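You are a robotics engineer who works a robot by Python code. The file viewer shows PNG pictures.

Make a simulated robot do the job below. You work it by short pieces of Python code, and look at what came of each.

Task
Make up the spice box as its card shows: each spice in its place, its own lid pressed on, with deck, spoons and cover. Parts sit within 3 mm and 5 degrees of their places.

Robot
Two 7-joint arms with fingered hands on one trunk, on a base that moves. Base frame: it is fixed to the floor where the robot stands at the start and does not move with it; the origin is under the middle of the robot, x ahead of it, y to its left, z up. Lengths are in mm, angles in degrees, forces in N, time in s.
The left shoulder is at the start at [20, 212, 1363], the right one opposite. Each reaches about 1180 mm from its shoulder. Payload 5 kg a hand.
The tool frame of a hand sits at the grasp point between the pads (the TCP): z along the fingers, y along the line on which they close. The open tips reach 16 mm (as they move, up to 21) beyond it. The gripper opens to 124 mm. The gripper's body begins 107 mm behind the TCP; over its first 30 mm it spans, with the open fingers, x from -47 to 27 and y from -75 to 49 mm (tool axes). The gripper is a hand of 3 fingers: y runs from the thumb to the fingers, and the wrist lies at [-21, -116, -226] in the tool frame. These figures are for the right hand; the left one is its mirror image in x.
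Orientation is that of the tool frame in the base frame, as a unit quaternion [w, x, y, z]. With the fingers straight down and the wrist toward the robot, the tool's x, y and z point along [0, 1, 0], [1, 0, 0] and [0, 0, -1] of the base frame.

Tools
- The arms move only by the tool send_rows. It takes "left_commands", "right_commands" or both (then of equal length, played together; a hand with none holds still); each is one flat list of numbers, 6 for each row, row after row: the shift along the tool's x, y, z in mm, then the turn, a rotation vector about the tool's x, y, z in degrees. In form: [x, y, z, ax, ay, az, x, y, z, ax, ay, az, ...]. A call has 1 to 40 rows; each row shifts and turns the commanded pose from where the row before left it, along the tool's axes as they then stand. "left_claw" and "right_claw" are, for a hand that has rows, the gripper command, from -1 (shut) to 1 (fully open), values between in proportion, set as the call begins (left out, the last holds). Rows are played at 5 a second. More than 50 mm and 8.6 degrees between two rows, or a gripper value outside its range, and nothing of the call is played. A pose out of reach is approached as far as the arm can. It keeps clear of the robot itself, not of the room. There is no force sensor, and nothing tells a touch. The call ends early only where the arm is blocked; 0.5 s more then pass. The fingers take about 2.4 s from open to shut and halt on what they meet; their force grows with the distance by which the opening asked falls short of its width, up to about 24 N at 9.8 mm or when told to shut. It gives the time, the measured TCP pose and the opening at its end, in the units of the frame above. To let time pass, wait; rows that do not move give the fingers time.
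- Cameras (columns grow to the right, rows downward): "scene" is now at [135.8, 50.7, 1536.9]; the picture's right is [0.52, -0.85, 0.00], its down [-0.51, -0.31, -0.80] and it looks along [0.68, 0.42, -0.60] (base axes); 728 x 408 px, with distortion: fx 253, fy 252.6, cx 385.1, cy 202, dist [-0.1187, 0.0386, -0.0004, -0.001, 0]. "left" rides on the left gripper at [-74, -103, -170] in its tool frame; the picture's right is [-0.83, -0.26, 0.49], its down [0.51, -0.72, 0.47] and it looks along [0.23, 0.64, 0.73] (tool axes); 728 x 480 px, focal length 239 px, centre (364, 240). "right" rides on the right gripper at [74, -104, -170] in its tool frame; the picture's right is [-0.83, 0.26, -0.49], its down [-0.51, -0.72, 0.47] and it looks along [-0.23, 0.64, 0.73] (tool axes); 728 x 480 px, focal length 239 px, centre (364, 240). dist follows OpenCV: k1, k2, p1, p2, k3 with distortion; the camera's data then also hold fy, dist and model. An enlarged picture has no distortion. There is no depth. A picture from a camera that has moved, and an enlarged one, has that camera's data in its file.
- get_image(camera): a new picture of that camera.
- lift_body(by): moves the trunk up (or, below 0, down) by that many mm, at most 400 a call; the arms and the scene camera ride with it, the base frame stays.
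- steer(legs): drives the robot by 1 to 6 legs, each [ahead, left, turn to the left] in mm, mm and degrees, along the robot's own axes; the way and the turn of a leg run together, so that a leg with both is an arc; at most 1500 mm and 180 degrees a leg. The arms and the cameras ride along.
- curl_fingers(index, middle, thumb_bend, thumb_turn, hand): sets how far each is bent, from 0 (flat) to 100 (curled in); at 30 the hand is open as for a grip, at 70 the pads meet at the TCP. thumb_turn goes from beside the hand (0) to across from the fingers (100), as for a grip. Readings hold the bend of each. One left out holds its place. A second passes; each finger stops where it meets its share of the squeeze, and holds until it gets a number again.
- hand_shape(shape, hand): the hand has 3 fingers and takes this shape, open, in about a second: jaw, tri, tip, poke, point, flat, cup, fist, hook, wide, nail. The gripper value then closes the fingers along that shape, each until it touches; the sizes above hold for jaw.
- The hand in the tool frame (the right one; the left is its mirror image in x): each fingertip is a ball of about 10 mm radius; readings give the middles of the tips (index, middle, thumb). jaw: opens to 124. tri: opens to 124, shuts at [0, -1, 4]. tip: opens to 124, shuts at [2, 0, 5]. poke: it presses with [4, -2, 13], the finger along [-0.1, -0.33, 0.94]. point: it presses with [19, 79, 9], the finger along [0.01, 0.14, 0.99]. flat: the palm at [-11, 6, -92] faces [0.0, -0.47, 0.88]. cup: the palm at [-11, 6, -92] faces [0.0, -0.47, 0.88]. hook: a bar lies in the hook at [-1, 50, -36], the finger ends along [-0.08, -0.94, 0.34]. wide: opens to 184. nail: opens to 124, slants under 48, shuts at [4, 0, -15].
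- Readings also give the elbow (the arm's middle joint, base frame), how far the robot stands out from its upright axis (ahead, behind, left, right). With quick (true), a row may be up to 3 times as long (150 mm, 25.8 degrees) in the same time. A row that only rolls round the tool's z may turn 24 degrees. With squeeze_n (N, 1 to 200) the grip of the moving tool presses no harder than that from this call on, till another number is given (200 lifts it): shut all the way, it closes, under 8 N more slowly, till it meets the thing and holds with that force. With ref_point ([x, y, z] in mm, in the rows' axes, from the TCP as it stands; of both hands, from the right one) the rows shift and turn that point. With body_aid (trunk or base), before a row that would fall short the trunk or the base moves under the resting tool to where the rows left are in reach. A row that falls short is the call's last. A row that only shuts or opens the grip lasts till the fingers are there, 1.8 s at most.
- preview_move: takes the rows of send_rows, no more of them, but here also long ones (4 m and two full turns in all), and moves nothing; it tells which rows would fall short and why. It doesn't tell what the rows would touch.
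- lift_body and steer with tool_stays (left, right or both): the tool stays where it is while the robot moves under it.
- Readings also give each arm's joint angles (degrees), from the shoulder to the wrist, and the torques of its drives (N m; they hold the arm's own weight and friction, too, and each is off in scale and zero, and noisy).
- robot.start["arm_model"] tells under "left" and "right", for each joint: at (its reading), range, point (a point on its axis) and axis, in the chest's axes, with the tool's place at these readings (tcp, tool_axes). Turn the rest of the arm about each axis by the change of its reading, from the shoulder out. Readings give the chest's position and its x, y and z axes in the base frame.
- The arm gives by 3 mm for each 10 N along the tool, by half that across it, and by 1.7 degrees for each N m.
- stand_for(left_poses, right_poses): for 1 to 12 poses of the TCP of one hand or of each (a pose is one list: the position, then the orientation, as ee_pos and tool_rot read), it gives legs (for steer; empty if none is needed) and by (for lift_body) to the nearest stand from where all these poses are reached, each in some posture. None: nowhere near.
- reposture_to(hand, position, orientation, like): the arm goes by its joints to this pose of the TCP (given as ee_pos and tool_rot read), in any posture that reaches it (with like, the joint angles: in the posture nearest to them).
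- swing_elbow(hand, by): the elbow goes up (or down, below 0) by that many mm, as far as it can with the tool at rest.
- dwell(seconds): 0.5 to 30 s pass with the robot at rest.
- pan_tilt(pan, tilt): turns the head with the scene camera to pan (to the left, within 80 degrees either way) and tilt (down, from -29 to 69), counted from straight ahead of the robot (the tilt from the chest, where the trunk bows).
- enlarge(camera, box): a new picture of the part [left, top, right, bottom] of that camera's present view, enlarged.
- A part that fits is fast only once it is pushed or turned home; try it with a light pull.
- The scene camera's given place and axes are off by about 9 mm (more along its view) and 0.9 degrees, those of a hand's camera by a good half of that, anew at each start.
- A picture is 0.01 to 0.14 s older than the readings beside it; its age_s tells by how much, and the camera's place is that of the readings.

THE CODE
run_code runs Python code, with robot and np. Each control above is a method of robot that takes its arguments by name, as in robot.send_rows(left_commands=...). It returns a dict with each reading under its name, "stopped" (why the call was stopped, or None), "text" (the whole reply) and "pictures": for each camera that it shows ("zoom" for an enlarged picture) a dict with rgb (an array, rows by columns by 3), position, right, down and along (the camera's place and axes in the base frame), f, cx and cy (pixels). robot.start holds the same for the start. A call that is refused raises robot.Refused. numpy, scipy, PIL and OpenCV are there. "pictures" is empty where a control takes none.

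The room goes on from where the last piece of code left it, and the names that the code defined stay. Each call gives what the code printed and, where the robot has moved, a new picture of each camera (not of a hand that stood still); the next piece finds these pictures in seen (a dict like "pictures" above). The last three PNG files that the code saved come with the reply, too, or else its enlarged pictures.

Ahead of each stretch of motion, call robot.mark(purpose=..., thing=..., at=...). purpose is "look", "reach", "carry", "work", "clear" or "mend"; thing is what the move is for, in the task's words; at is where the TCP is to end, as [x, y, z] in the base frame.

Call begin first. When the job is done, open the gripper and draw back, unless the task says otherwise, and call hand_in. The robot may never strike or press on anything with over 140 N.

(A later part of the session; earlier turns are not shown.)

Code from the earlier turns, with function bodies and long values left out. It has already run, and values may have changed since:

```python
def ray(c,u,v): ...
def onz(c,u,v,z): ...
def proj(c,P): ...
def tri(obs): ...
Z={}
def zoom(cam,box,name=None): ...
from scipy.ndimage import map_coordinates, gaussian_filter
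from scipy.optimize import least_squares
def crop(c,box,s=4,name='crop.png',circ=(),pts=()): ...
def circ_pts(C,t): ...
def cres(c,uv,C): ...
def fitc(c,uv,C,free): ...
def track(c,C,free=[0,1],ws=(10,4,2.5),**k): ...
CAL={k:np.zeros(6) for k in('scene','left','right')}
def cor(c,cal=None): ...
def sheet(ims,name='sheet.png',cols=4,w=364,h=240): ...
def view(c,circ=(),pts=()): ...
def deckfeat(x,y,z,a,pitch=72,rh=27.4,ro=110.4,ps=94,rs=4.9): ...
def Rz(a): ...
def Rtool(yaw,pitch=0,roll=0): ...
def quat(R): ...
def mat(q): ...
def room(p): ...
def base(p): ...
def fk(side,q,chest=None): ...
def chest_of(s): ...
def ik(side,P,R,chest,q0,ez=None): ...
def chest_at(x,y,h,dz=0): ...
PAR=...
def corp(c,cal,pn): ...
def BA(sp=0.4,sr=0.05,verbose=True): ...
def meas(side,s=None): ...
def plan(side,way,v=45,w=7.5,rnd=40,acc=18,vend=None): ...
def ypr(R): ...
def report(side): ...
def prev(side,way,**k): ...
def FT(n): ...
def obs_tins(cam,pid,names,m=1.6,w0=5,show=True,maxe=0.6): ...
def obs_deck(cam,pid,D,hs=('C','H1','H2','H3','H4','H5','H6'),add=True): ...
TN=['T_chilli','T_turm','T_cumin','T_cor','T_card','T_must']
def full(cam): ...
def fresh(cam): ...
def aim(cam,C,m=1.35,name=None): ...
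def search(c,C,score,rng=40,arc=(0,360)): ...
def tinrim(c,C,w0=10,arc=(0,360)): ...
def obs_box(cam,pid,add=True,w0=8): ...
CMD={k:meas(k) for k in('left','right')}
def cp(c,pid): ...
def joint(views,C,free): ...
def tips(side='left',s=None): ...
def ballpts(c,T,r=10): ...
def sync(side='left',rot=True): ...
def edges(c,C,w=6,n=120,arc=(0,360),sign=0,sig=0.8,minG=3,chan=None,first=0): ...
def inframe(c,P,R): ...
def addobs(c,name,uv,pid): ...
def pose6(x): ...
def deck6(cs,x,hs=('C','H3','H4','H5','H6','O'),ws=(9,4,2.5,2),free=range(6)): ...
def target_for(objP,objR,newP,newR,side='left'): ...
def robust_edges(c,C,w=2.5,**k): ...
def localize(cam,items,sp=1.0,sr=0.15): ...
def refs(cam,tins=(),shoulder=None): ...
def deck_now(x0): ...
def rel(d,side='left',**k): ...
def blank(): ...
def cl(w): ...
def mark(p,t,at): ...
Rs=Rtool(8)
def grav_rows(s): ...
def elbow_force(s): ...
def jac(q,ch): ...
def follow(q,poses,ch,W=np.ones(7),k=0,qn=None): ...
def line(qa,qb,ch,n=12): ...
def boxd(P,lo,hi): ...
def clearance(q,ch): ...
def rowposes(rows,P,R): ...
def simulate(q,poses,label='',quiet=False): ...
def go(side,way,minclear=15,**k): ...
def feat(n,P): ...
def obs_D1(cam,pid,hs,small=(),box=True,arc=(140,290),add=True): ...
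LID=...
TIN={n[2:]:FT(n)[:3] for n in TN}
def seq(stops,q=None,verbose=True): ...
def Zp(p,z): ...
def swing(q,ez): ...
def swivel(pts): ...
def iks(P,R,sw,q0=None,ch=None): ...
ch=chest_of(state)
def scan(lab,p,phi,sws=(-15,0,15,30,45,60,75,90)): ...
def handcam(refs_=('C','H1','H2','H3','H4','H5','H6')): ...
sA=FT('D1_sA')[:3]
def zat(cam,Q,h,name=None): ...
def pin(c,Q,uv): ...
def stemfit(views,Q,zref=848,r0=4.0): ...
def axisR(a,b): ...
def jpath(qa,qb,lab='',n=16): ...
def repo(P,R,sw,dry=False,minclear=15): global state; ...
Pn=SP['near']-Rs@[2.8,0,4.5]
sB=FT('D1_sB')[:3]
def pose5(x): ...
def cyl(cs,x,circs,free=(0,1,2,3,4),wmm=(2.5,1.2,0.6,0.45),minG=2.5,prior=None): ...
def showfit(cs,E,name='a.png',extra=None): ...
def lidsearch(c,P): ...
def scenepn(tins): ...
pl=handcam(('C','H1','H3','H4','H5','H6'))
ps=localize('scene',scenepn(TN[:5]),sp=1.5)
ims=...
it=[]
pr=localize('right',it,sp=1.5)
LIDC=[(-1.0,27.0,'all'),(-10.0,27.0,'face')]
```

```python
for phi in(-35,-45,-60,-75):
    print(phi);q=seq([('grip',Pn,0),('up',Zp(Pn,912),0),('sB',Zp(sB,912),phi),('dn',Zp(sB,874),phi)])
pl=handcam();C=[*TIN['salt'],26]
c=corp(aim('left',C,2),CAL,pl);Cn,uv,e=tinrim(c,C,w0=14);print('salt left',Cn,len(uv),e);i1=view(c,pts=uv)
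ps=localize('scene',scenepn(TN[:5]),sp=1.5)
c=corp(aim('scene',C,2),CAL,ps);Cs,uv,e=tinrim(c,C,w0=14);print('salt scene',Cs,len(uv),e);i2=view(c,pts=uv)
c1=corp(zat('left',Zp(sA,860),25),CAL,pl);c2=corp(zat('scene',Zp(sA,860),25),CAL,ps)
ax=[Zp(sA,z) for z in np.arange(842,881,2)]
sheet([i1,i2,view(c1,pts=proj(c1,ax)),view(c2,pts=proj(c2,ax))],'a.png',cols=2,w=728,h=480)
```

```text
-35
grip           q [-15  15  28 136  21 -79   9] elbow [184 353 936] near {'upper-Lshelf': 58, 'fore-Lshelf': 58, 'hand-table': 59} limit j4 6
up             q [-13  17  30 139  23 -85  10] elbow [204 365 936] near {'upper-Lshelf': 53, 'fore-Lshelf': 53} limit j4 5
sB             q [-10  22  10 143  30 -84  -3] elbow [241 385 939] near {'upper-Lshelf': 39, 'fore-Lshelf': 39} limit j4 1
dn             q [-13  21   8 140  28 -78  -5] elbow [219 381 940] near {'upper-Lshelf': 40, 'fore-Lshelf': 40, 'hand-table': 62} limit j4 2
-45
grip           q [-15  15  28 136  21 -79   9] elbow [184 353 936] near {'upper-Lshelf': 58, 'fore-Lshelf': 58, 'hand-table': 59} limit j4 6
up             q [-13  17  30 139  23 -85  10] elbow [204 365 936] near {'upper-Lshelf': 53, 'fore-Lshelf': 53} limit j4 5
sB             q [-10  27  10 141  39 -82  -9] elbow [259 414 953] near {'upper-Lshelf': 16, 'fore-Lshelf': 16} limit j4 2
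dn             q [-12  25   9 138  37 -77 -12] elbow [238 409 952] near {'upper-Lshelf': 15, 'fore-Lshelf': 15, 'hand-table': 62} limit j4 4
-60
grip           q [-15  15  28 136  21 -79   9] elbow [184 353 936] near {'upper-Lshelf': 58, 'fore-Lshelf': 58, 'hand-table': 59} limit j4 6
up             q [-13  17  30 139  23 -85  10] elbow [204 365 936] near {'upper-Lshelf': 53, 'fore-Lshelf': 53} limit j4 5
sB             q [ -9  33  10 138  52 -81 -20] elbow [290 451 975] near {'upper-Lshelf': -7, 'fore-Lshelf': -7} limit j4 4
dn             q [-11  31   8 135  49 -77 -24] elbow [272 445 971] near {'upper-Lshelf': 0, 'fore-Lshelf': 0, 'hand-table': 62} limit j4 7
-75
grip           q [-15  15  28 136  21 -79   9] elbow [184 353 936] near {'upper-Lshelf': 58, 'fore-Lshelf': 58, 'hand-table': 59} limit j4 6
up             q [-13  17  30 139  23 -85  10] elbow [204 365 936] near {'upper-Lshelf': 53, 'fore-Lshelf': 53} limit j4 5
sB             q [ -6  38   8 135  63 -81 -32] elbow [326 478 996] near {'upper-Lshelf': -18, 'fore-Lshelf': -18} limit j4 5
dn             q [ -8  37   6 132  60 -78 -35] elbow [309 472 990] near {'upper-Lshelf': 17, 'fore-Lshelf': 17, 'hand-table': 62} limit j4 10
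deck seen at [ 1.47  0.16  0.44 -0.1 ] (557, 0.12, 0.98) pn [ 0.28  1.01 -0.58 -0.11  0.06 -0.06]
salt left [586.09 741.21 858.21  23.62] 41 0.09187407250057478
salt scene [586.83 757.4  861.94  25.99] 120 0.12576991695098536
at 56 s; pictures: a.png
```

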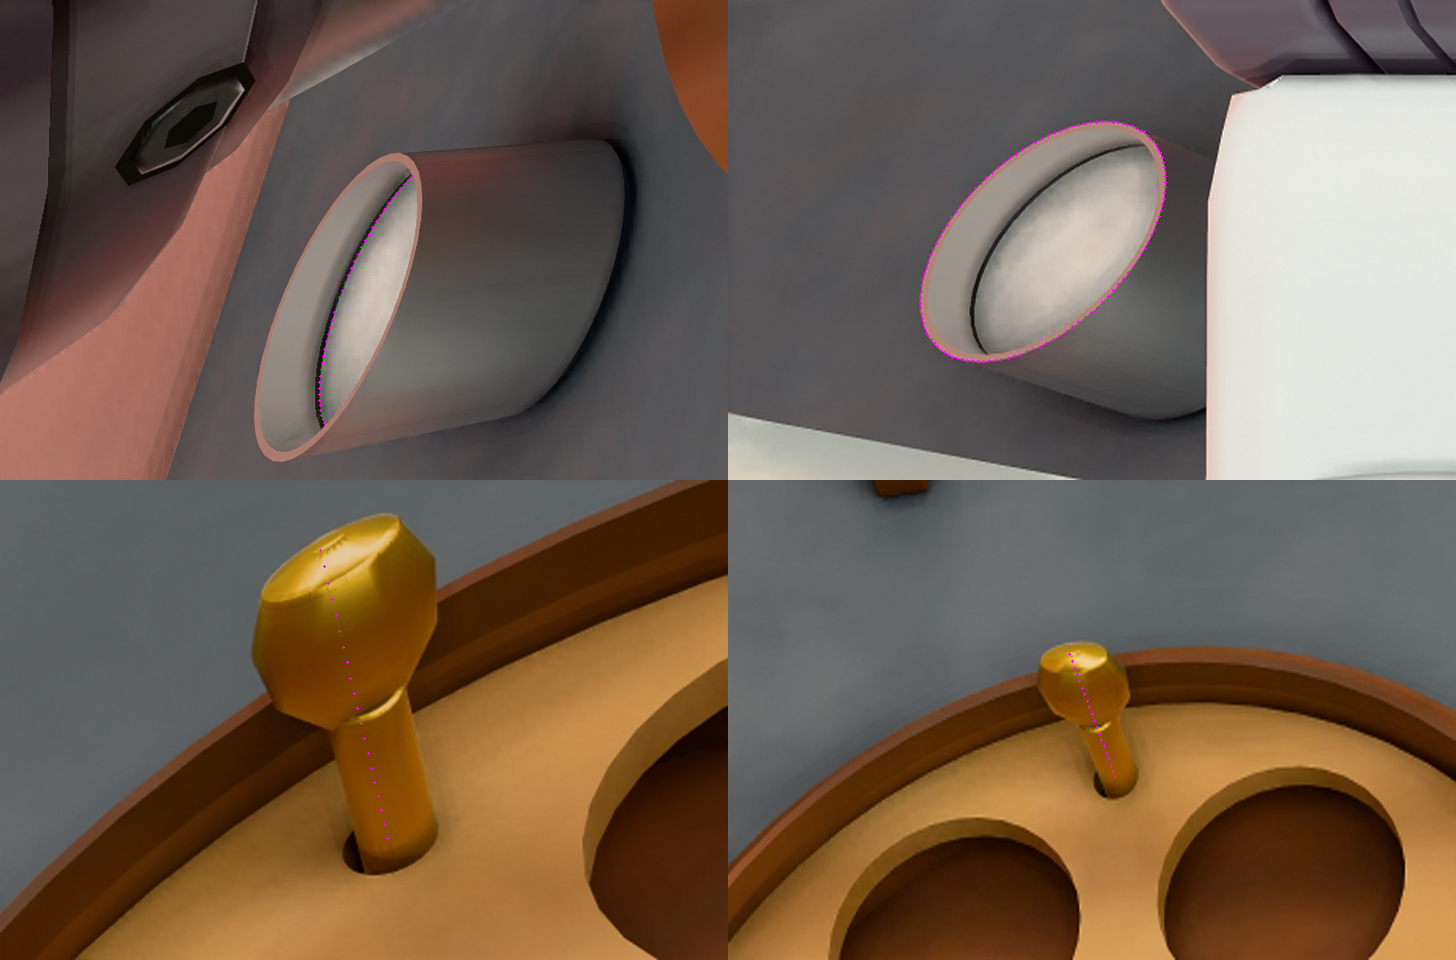

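```python
TIN['salt']=np.array([586.8,757.4,862.])
for via,phi in(([740,250,915],-20),([760,240,915],-30),([750,200,915],-20)):
    q=seq([('grip',Pn,0),('up',Zp(Pn,915),0),('via',np.array(via,float),phi)]);print('swivel',swivel(fk('left',q,ch)[2]))
    for sw in(60,75):
        q2,e=iks(Zp(sB,912),Rtool(-52),sw);jpath(q,q2,str(sw)+str(room(fk('left',q2,ch)[2][3]).round()))
```

```text
grip           q [-15  15  28 136  21 -79   9] elbow [184 353 936] near {'upper-Lshelf': 58, 'fore-Lshelf': 58, 'hand-table': 59} limit j4 6
up             q [-13  17  30 140  23 -85  10] elbow [206 366 936] near {'upper-Lshelf': 52, 'fore-Lshelf': 52} limit j4 4
via            q [  0  22  12 134  25 -87   5] elbow [314 360 922] near {'upper-Lshelf': 56, 'fore-Lshelf': 56} limit j4 6
swivel 27.945251817858583
60[ 334.  537. 1054.] q [-11  48   4 138  53 -67 -10] near {'upper-Lshelf': 23, 'fore-Lshelf': 23, 'hand-table': 100} max tilt nan
  path [[740, 250, 915], [734, 245, 916], [726, 239, 917], [717, 232, 917], [706, 225, 916], [693, 218, 915], [679, 210, 914], [664, 204, 913], [647, 197, 912]]
75[ 385.  586. 1136.] q [-11  62  -2 138  53 -56   0] near {'upper-Lshelf': 38, 'fore-Lshelf': 38, 'hand-table': 100} max tilt nan
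  path [[740, 250, 915], [739, 245, 919], [735, 239, 922], [727, 231, 923], [717, 223, 923], [703, 215, 921], [687, 208, 919], [668, 202, 915], [647, 197, 912]]
grip           q [-15  15  28 136  21 -79   9] elbow [184 353 936] near {'upper-Lshelf': 58, 'fore-Lshelf': 58, 'hand-table': 59} limit j4 6
up             q [-13  17  30 140  23 -85  10] elbow [206 366 936] near {'upper-Lshelf': 52, 'fore-Lshelf': 52} limit j4 4
via            q [  3  26  10 131  33 -85  -1] elbow [344 379 933] near {'upper-Lshelf': 49, 'fore-Lshelf': 49} limit j4 6
swivel 31.017438146243496
60[ 334.  537. 1054.] q [-11  48   4 138  53 -67 -10] near {'upper-Lshelf': 29, 'fore-Lshelf': 29, 'hand-table': 100} max tilt nan
  path [[760, 240, 915], [750, 237, 916], [739, 233, 916], [727, 228, 916], [713, 223, 915], [698, 217, 914], [682, 210, 914], [665, 204, 913], [647, 197, 912]]
75[ 385.  586. 1136.] q [-11  62  -2 138  53 -56   0] near {'upper-Lshelf': 51, 'fore-Lshelf': 52, 'hand-table': 100} max tilt nan
  path [[760, 240, 915], [755, 238, 918], [747, 235, 920], [736, 229, 921], [723, 223, 921], [708, 216, 919], [690, 209, 917], [669, 203, 915], [647, 197, 912]]
grip           q [-15  15  28 136  21 -79   9] elbow [184 353 936] near {'upper-Lshelf': 58, 'fore-Lshelf': 58, 'hand-table': 59} limit j4 6
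up             q [-13  17  30 140  23 -85  10] elbow [206 366 936] near {'upper-Lshelf': 52, 'fore-Lshelf': 52} limit j4 4
via            q [  4  19   5 134  19 -89   8] elbow [333 328 910] near {'upper-Lshelf': 60, 'fore-Lshelf': 61} limit j4 5
swivel 23.28215438643238
60[ 334.  537. 1054.] q [-11  48   4 138  53 -67 -10] near {'upper-Lshelf': 26, 'fore-Lshelf': 26, 'hand-table': 98} max tilt nan
  path [[750, 200, 915], [741, 203, 913], [731, 205, 912], [720, 205, 911], [708, 205, 911], [694, 204, 910], [679, 202, 910], [663, 200, 911], [647, 197, 912]]
75[ 385.  586. 1136.] q [-11  62  -2 138  53 -56   0] near {'upper-Lshelf': 47, 'fore-Lshelf': 47, 'hand-table': 100} max tilt nan
  path [[750, 200, 915], [746, 204, 916], [739, 206, 916], [729, 206, 916], [717, 205, 916], [703, 203, 915], [686, 201, 914], [667, 199, 913], [647, 197, 912]]
at 56 s; pictures: none, as the robot has not moved
```

```python
sync(rot=False)
go('left',[(Pn,Rs)],v=12,acc=6,vend=3)
view(zoom('left',[335,255,415,375])).save('z0.png')
go('left',[],claw=-1,hold=1,squeeze=7)
mark('carry','spoon',Zp(sB,875))
P=CMD['left'][0]
go('left',[(P+[0,0,26],None),(P+[8,-6,44],None),(np.array([768,228,915.]),Rtool(-22))],v=32,acc=7,rnd=12)
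view(zoom('left',[335,255,415,375])).save('z1.png')
Rb=Rtool(-60)
q=repo(Zp(sB,908)-Rb@[2.3,-1,0],Rb,78,dry=True)
```

```text
t=57.7 stopped=None left P=[663.7 375.9 869.9] ypr=[ 8.03  0.06 -0.25] meas-cmd=[-0.09 -0.03 -1.1 ] w=23.5 elbow(room)=[181. 354. 938.] q=[-15.1, 14.6, 28.0, 135.9, 21.1, -78.4, 8.7]
  tips [[-9.4, 19.4, 5.5], [15.9, 19.6, 4.8], [0.4, -22.3, 2.9]] chest [222.7, 4.4, 1366.0]
t=59.3 stopped=None left P=[663.7 375.9 869.9] ypr=[ 8.03  0.06 -0.25] meas-cmd=[-0.09 -0.03 -1.1 ] w=2.4 elbow(room)=[181. 354. 938.] q=[-15.1, 14.6, 28.0, 135.9, 21.1, -78.4, 8.7]
  tips [[-8.1, 7.6, 6.2], [16.4, 8.1, 5.5], [0.4, -12.8, 3.4]] chest [222.8, 4.4, 1366.0]
t=61.9 stopped=None left P=[766.1 227.5 912.8] ypr=[-21.76  -0.25   0.03] meas-cmd=[-1.9 -0.5 -2.2] w=2.8 elbow(room)=[351. 368. 930.] q=[4.3, 24.5, 8.8, 130.3, 30.6, -85.8, -0.5]
  tips [[-8.7, 6.9, 5.0], [15.8, 8.0, 3.8], [0.4, -12.8, 3.4]] chest [223.0, 4.2, 1365.8]
repo q [ -9  64  -5 136  60 -53  -9] near {'upper-Lshelf': 61, 'fore-Lshelf': 63, 'hand-table': 96} max tilt 4.7
  path [[765, 228, 914], [760, 226, 917], [752, 222, 919], [741, 217, 919], [726, 212, 918], [709, 206, 916], [690, 202, 913], [668, 198, 911], [645, 195, 908]]
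at 62 s; pictures: scene, left, z0.png, z1.png
```

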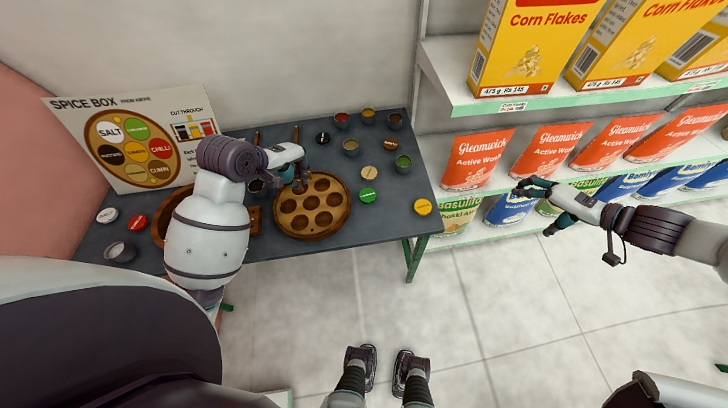

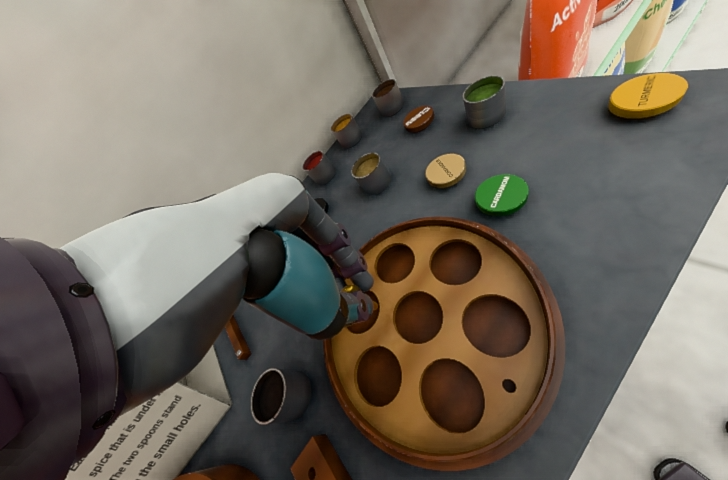

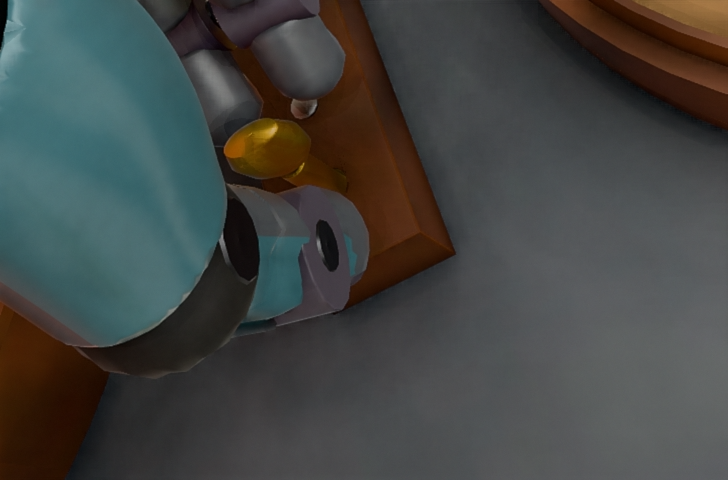

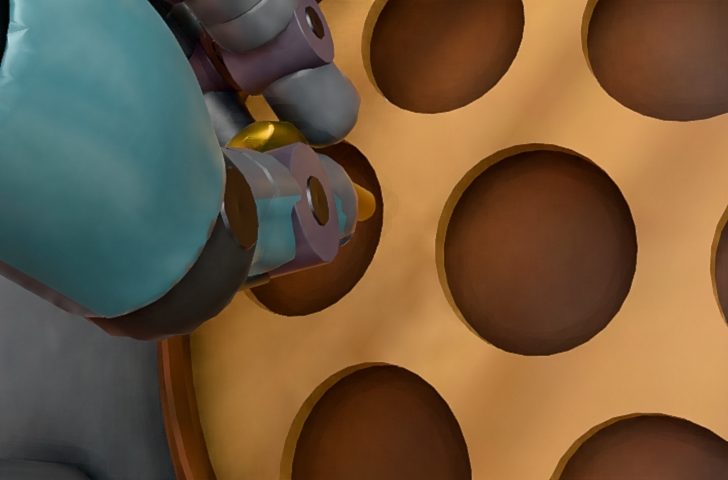

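```python
repo(Zp(sB,899)-Rb@[2.3,-1.5,0],Rb,78)
zs=[zat(cam,Zp(sB,856),25,cam[0]+'_sp2') for cam in('left','scene','right')]
for i,c in enumerate(zs): view(c).save('z%d.png'%i)
```

```text
repo q [ -9  64  -6 136  59 -53  -9] near {'upper-Lshelf': 61, 'fore-Lshelf': 64, 'hand-table': 87} max tilt 4.7
  path [[765, 228, 914], [760, 225, 916], [752, 221, 917], [741, 215, 916], [727, 210, 913], [710, 204, 910], [690, 200, 907], [669, 197, 903], [645, 195, 899]]
t=64.9 stopped=None left P=[646.5 193.3 898.9] ypr=[-60.09  -0.03  -0.11] meas-cmd=[ 1.04 -1.24 -0.1 ] w=1.8 elbow(room)=[ 407.  592. 1156.] q=[-8.6, 64.8, -6.4, 136.0, 58.9, -52.3, -8.7]
  tips [[-8.2, 7.1, 5.0], [15.3, 6.7, 5.5], [0.4, -12.8, 3.4]] chest [226.8, 5.0, 1364.6]
  torque [2.37 0.1  0.27 0.64]
at 65 s; pictures: scene, left, z0.png, z1.png, z2.png
```

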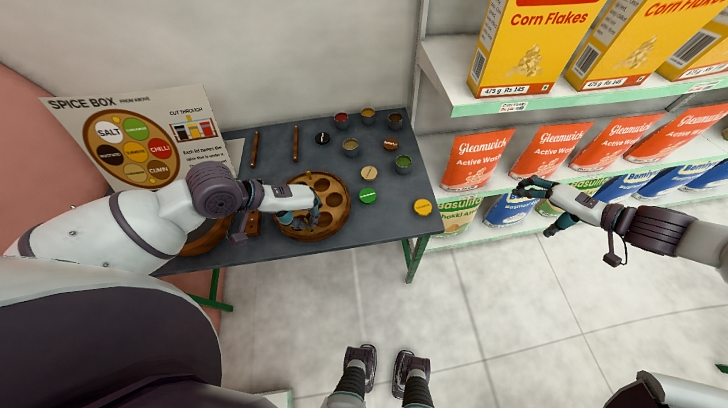

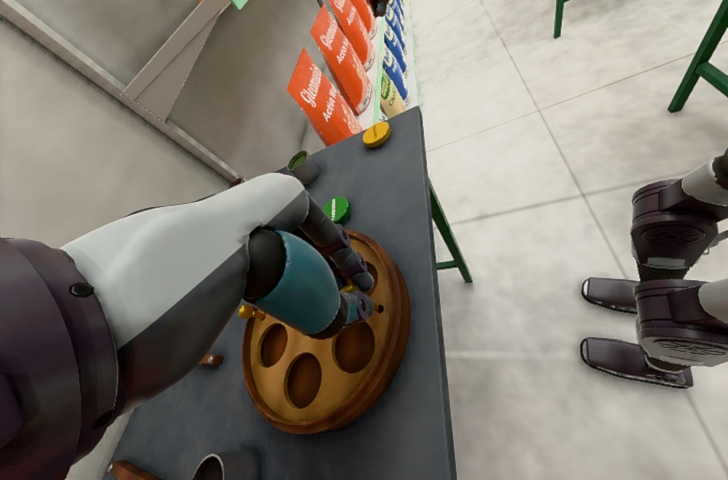

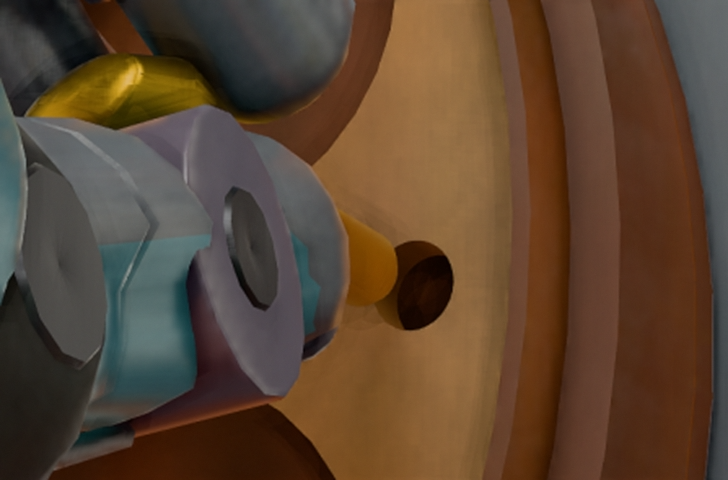

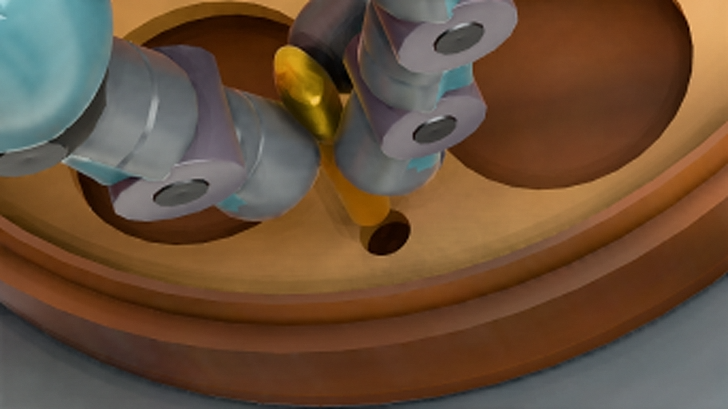

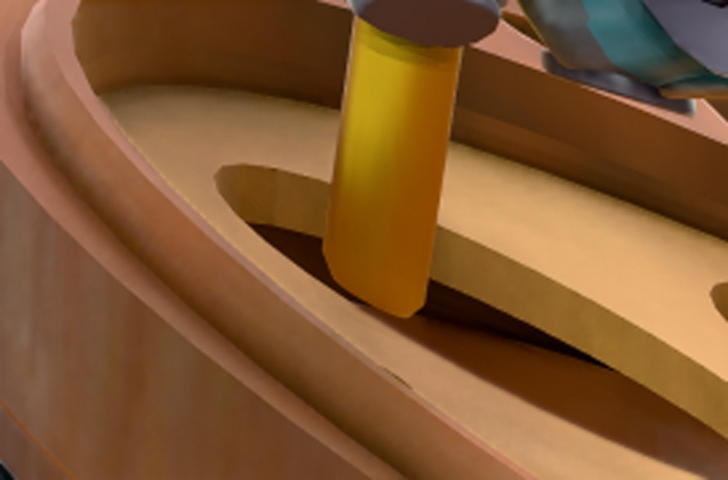

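```python
def holeitems(cam,hs,ws=(7,4,2.5,2)):
    c=aim(cam,FT('E_s'),1.0);cc=cor(c);x,E,st=deck6([cc],[*FT('D1_C')[:3],PAR['D1a'],0,0],hs=hs,free=[0,1,2,3] if cam!='right' else [0,1,2],ws=ws)
    f=deckfeat(*x[:4],PAR['pitch'],PAR['rh'],PAR['ro']);it=[]
    for i,h,uv in E:
        uv=uv[np.abs(cres(cc,uv,f[h]))<0.8]
        if len(uv)>20: it.append((c,FT('D1_'+h),uv))
    print(cam,'deck seen at',x[:4]-[*FT('D1_C')[:3],PAR['D1a']],st,[len(i[2]) for i in it]);return it
pr=localize('right',holeitems('right',('H3','H4','H5','C'),ws=(10,6,4,2.5,2)),sp=1.5);print(pr)
cR=corp(Z['r_sp2'],CAL,pr);cL=pin(Z['l_sp2'],sB,(414,285));cS=pin(Z['s_sp2'],sB,(385,232))
p=stemfit([(cR,[(353,30),(323,248)],[(462,50),(427,290)]),(cS,[(325,172),(353,215)],[(381,196)]),(cL,[(352,303)],[(342,211),(385,237)])],sB,zref=851,r0=3.9)
tip,e=tri([(cR,372,285),(cS,371,209),(cL,368,269)]);print(tip-sB,e)
print('head top',tri([(cL,103,78),(cS,289,63)])[0]-sB)
view(cR,circ=[FT('D1_'+h) for h in('sB','H5','H6')]).save('a.png')
```

```text
right deck seen at [0.49 2.39 1.25 0.  ] (249, 0.16, 0.98) [80, 44, 44, 80]
[ 0.79  1.89 -0.72 -0.09 -0.05  0.02]
stem off [1.13 0.77] lean deg (top toward +x,+y) [3.08 0.42] r 3.77 res [-0.13  0.01  0.22  0.43 -0.14  0.41 -0.92  0.02  0.32  0.11 -0.04]
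[1.21 0.65 8.33] [0.05 0.09 0.09]
head top [ 0.74 -0.45 66.8 ]
at 65 s; pictures: a.png
```

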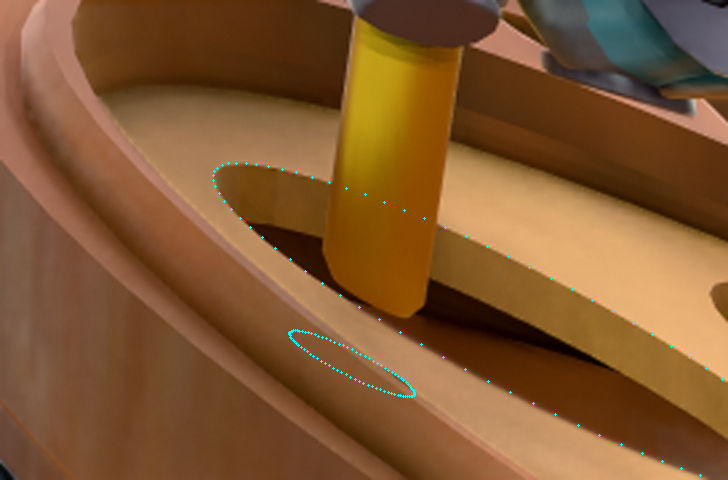

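```python
for Lh in(54,55,56): print(Lh,onz(cL,103,78,tip[2]+Lh)-tip,onz(cS,289,63,tip[2]+Lh)-tip)
ax=[tip+[0,0,z] for z in np.arange(0,56,1.)]
def cylpts(c,A,n,r,L):
    out=[]
    for s in np.arange(0,L,1.5):
        Q=A+n*s;d=Q-c['position'];m=np.cross(d,n);m/=np.linalg.norm(m);out+=[Q+r*m,Q-r*m]
    return list(proj(c,out))
sheet([view(c,pts=list(proj(c,ax))+cylpts(c,tip,np.array([0,0,1.]),3.9,35)) for c in(cL,cS,cR)],'a.png',cols=2,w=728,h=480)
```

```text
54 [-0.17 -2.82 54.  ] [ 4.51  1.58 54.  ]
55 [-0.91 -2.51 55.  ] [ 4.    1.24 55.  ]
56 [-1.65 -2.19 56.  ] [ 3.49  0.89 56.  ]
at 65 s; pictures: a.png
```

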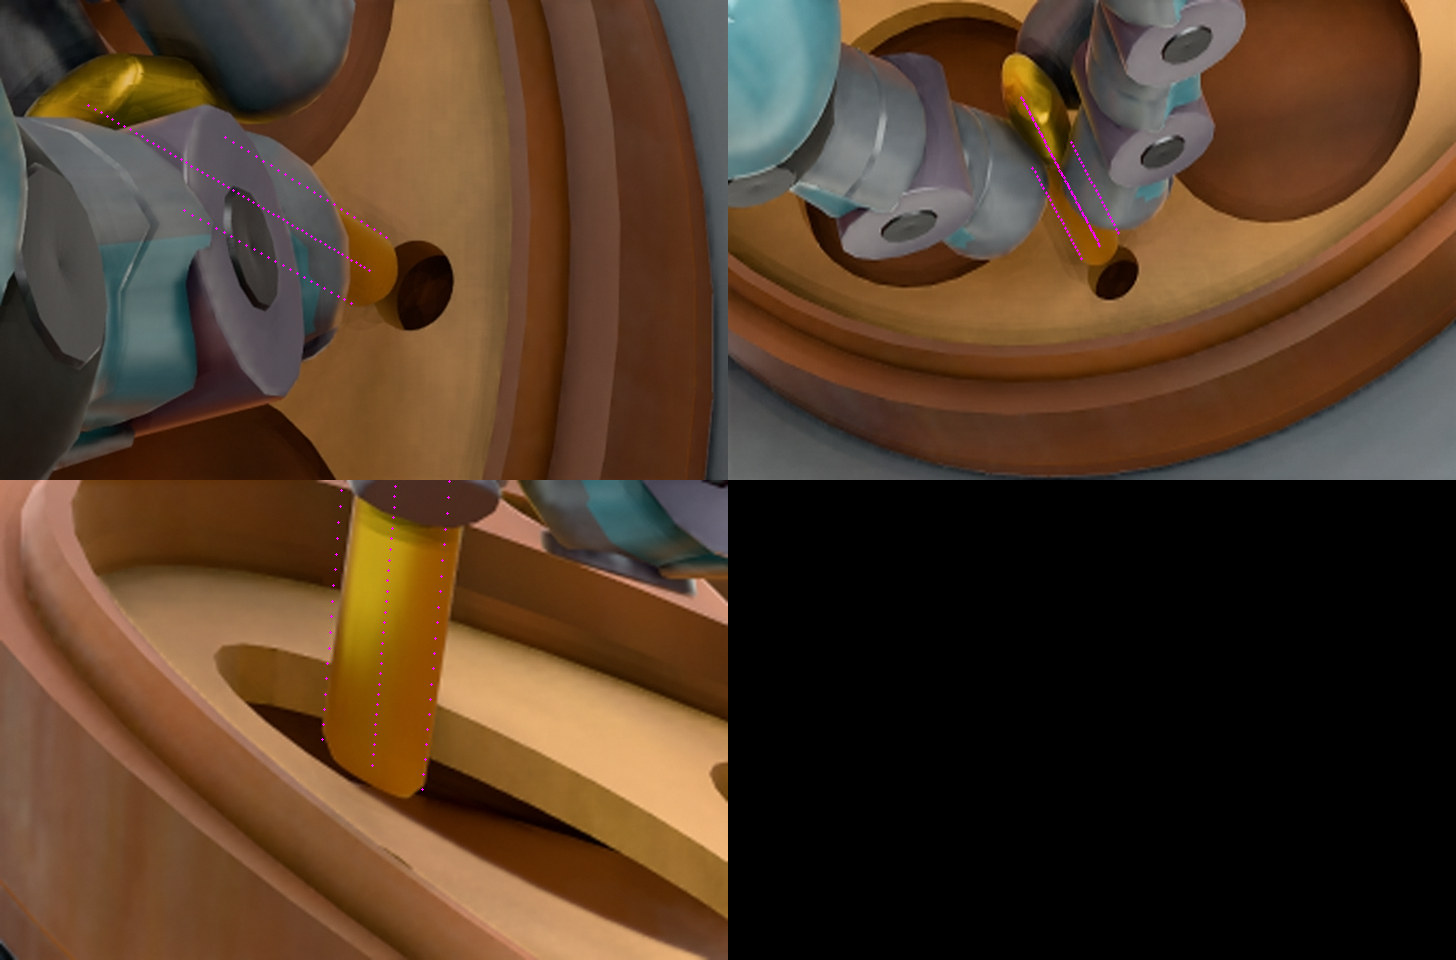

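```python
mark('work','spoon',Zp(sB,873))
Pt,Rt=target_for(tip,axisR(np.tan(np.radians(3.1)),0),Zp(sB,845.5),np.eye(3))
go('left',[(Pt,Rt)],v=4,acc=2,w=1.2)
zs=[zat(cam,Zp(sB,854),22,cam[0]+'_sp2') for cam in('left','scene','right')]
for i,c in enumerate(zs): view(c).save('z%d.png'%i)
```

```text
t=66.0 stopped=None left P=[640.9 192.6 895.1] ypr=[-60.14   1.79   2.72] meas-cmd=[-0.72 -1.29  0.99] w=1.8 elbow(room)=[ 388.  593. 1152.] q=[-12.6, 64.0, -4.7, 137.4, 54.3, -49.6, -8.6]
  tips [[-8.2, 7.1, 5.0], [15.3, 6.7, 5.5], [0.4, -12.8, 3.4]] chest [226.7, 5.0, 1364.6]
at 66 s; pictures: scene, left, z0.png, z1.png, z2.png
```

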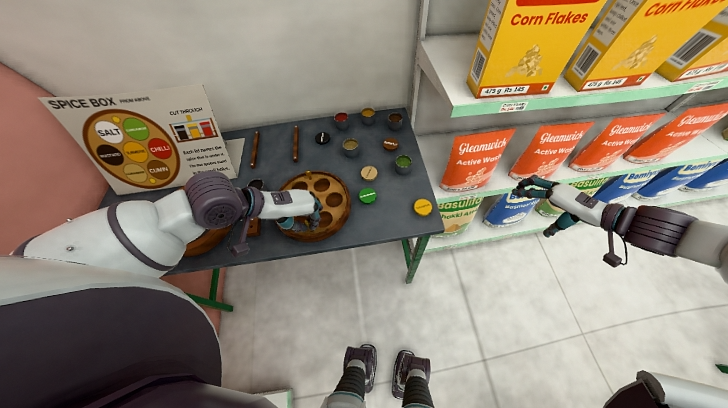

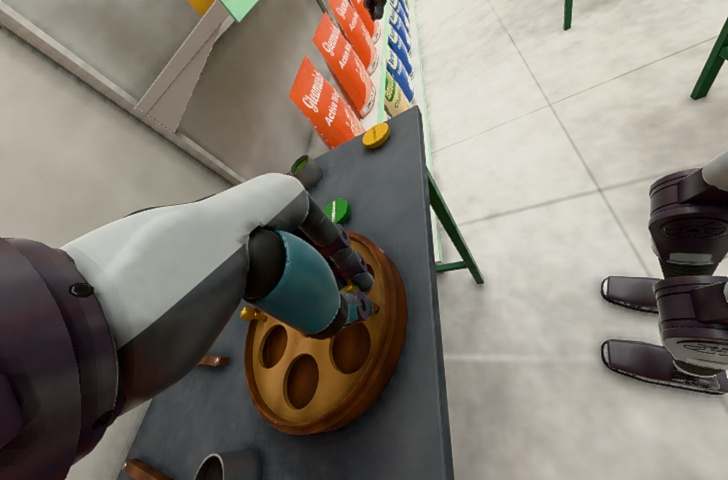

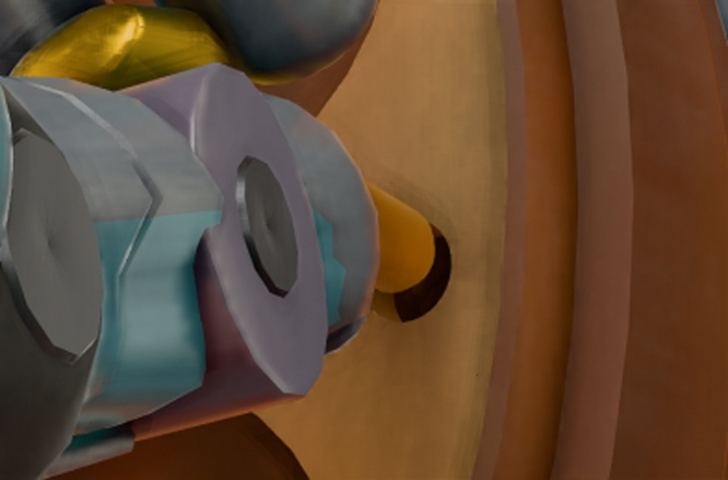

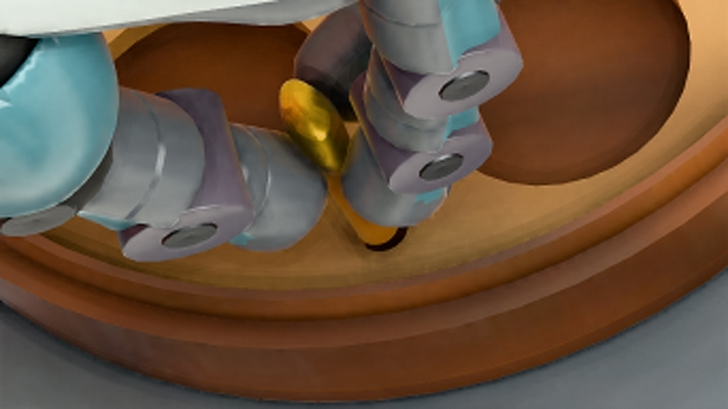

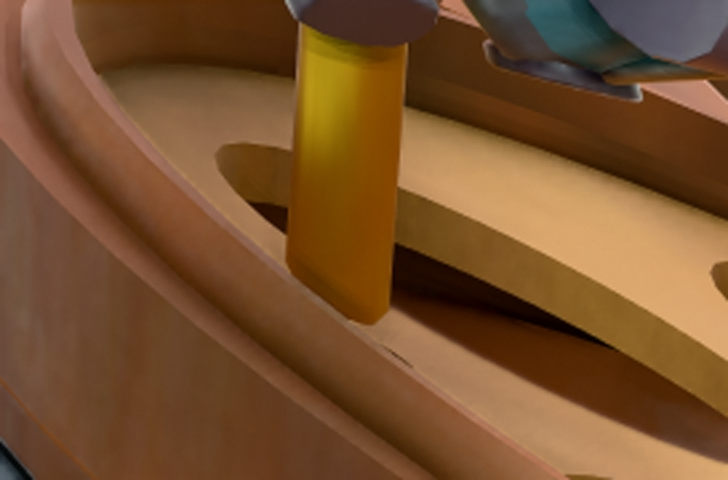

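```python
pr=localize('right',holeitems('right',('H3','H4','H5','C'),ws=(10,6,4,2.5,2)),sp=1.5)
cR=corp(Z['r_sp2'],CAL,pr);cL=pin(Z['l_sp2'],sB,(412,276));cS=pin(Z['s_sp2'],sB,(383,228))
tip,e=tri([(cR,336,291),(cS,379,227),(cL,405,257)]);print(tip-sB,e)
sheet([view(c,pts=cylpts(c,tip,np.array([0,0,1.]),3.9,35),circ=[FT('D1_sB'),[*tip,3.2]]) for c in(cL,cS,cR)],'a.png',cols=2,w=728,h=480)
```

```text
right deck seen at [0.3  2.05 1.41 0.  ] (250, 0.16, 0.97) [79, 43, 43, 80]
[-1.77 -0.63  4.5 ] [0.03 0.06 0.05]
at 66 s; pictures: a.png
```

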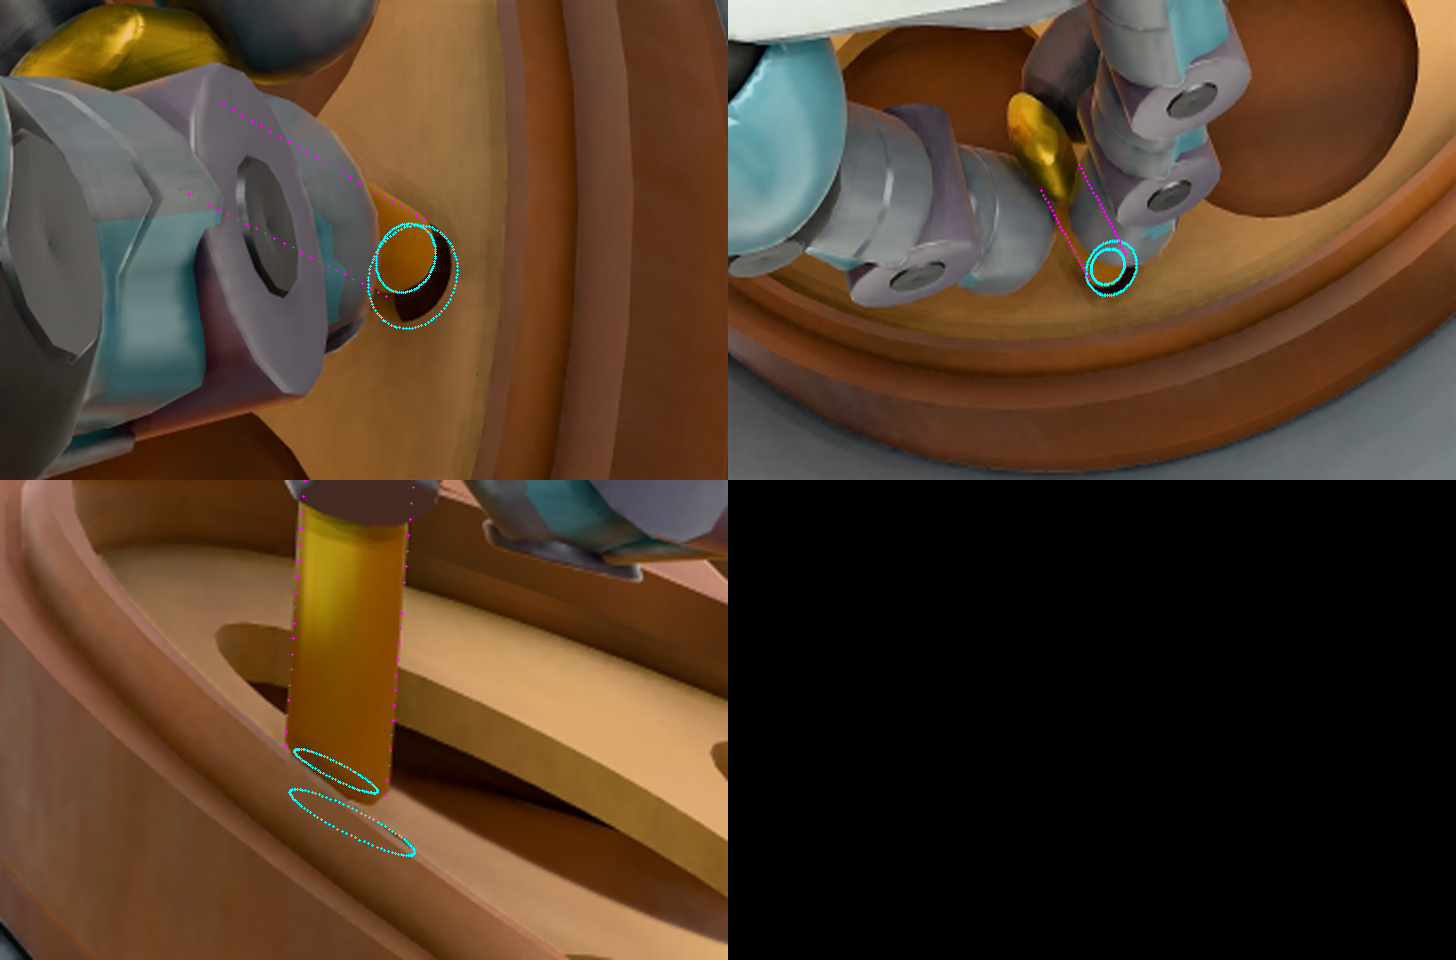

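```python
P=CMD['left'][0]
go('left',[(P+[1.5,0.4,-1.5],None),(P+[1.5,0.4,-13],None)],v=3,acc=1.5,rnd=1)
zs=[zat(cam,Zp(sB,852),22,cam[0]+'_sp2') for cam in('left','scene','right')]
sheet([view(c) for c in zs],'a.png',cols=2,w=728,h=480)
```

```text
t=67.6 stopped=None left P=[642.4 194.3 881.6] ypr=[-60.14   1.79   2.72] meas-cmd=[-0.72  0.01  0.49] w=1.6 elbow(room)=[ 388.  589. 1148.] q=[-12.2, 63.3, -6.0, 135.9, 53.9, -48.8, -9.8]
  tips [[-8.2, 7.1, 5.0], [15.3, 6.7, 5.5], [0.4, -13.4, 2.6]] chest [226.9, 5.0, 1364.6]
at 68 s; pictures: scene, left, a.png
```

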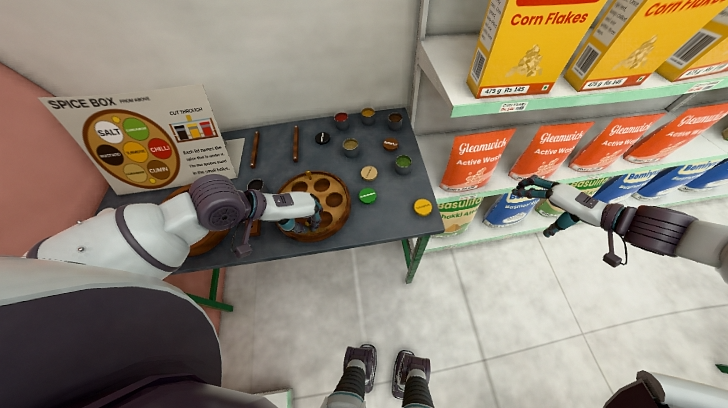

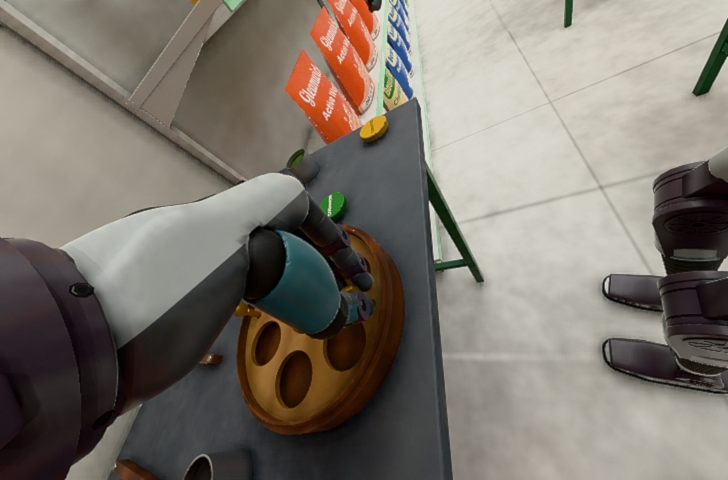

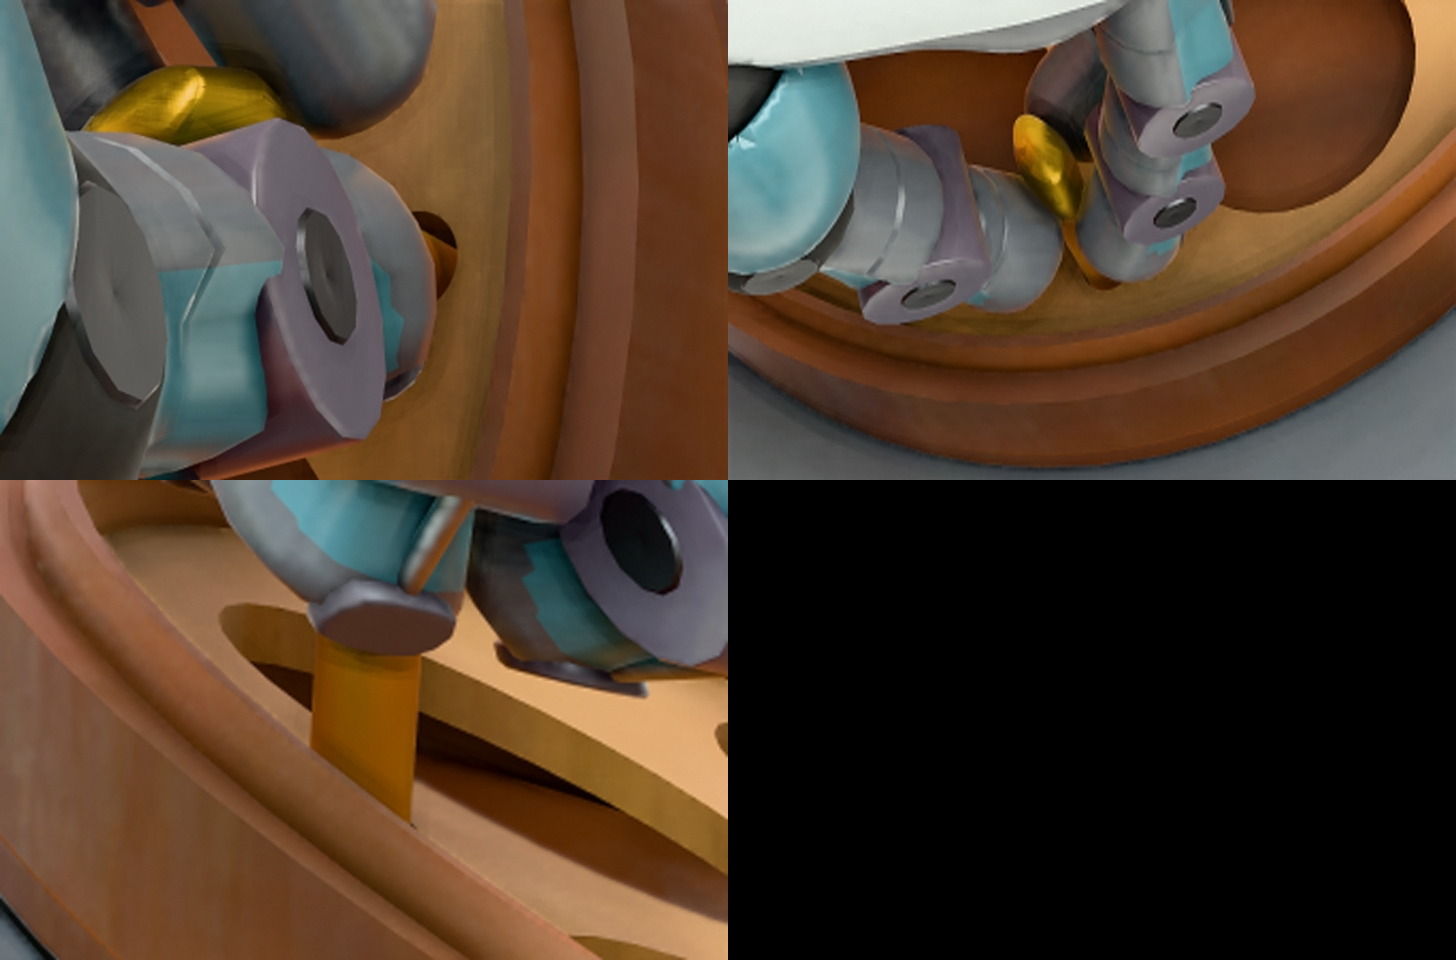

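```python
rel([0,-0.6,-8.3],v=3,acc=2)
go('left',[],claw=cl(22),hold=2)
z0=view(zat('right',Zp(sB,858),25))
mark('clear','spoon',Zp(sB,912))
go('left',[(CMD['left'][0]+[0,0,36],None)],v=18,acc=7)
pl=localize('left',holeitems('left',('C','H1','H6')));ps=localize('scene',scenepn(TN[:5]),sp=1.5)
c2=corp(zat('scene',Zp(sB,860),25),CAL,ps);c3=corp(zat('right',Zp(sB,860),25),CAL,pr)
ax=[Zp(sB,z) for z in np.arange(842,881,2)]
c=cp(Z['r_sp3'],'right2');c=pin(Z['r_sp3'],sA,(341,313));P,R=meas('left',Z['r_sp3']['state'])
for nm,uv,xx in(('index nail',(567,343),-9.4),('middle nail',(472,252),15.9),('thumb bottom',(270,189),0),('thumb nail',(208,183),0)):
    o,d=ray(c,*uv);o=R.T@(o-P);d=R.T@d;print(nm,o+d*(xx-o[0])/d[0])
sheet([z0,view(c2,pts=proj(c2,ax)),view(c3,pts=proj(c3,ax))],'a.png',cols=2,w=728,h=480)
```

```text
t=68.7 stopped=None left P=[642.4 193.2 873.1] ypr=[-60.14   1.79   2.72] meas-cmd=[-0.72 -0.49  0.29] w=1.6 elbow(room)=[ 386.  590. 1139.] q=[-11.8, 62.5, -7.1, 135.3, 53.2, -48.5, -10.2]
  tips [[-8.2, 7.1, 5.0], [15.3, 6.7, 5.5], [0.4, -13.4, 2.6]] chest [226.7, 5.0, 1364.7]
t=70.6 stopped=None left P=[644.8 191.1 874.3] ypr=[-60.25   1.79   2.73] meas-cmd=[ 1.68 -2.59  1.49] w=23.7 elbow(room)=[ 386.  588. 1142.] q=[-11.6, 62.6, -7.2, 135.2, 53.2, -48.5, -10.4]
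  tips [[-8.2, 19.7, 4.6], [15.8, 21.2, 5.3], [1.9, -23.6, 2.1]] chest [227.2, 4.6, 1364.7]
t=71.8 stopped=None left P=[644.6 192.8 907.8] ypr=[-60.13   1.76   2.61] meas-cmd=[ 1.48 -0.89 -1.01] w=20.9 elbow(room)=[ 398.  594. 1161.] q=[-11.7, 65.2, -4.0, 138.2, 55.5, -50.3, -7.6]
  tips [[-8.2, 19.7, 4.6], [15.8, 21.2, 5.3], [0.2, -21.4, 4.1]] chest [226.8, 5.0, 1364.6]
left deck seen at [ 2.5   0.21  0.11 -0.01] (142, 0.09, 0.97) [80, 59]
index nail [-9.4  26.44 19.19]
middle nail [15.9  26.96 18.66]
thumb bottom [  0.   -15.58  17.05]
thumb nail [  0.   -24.12  19.45]
at 72 s; pictures: scene, left, a.png
```

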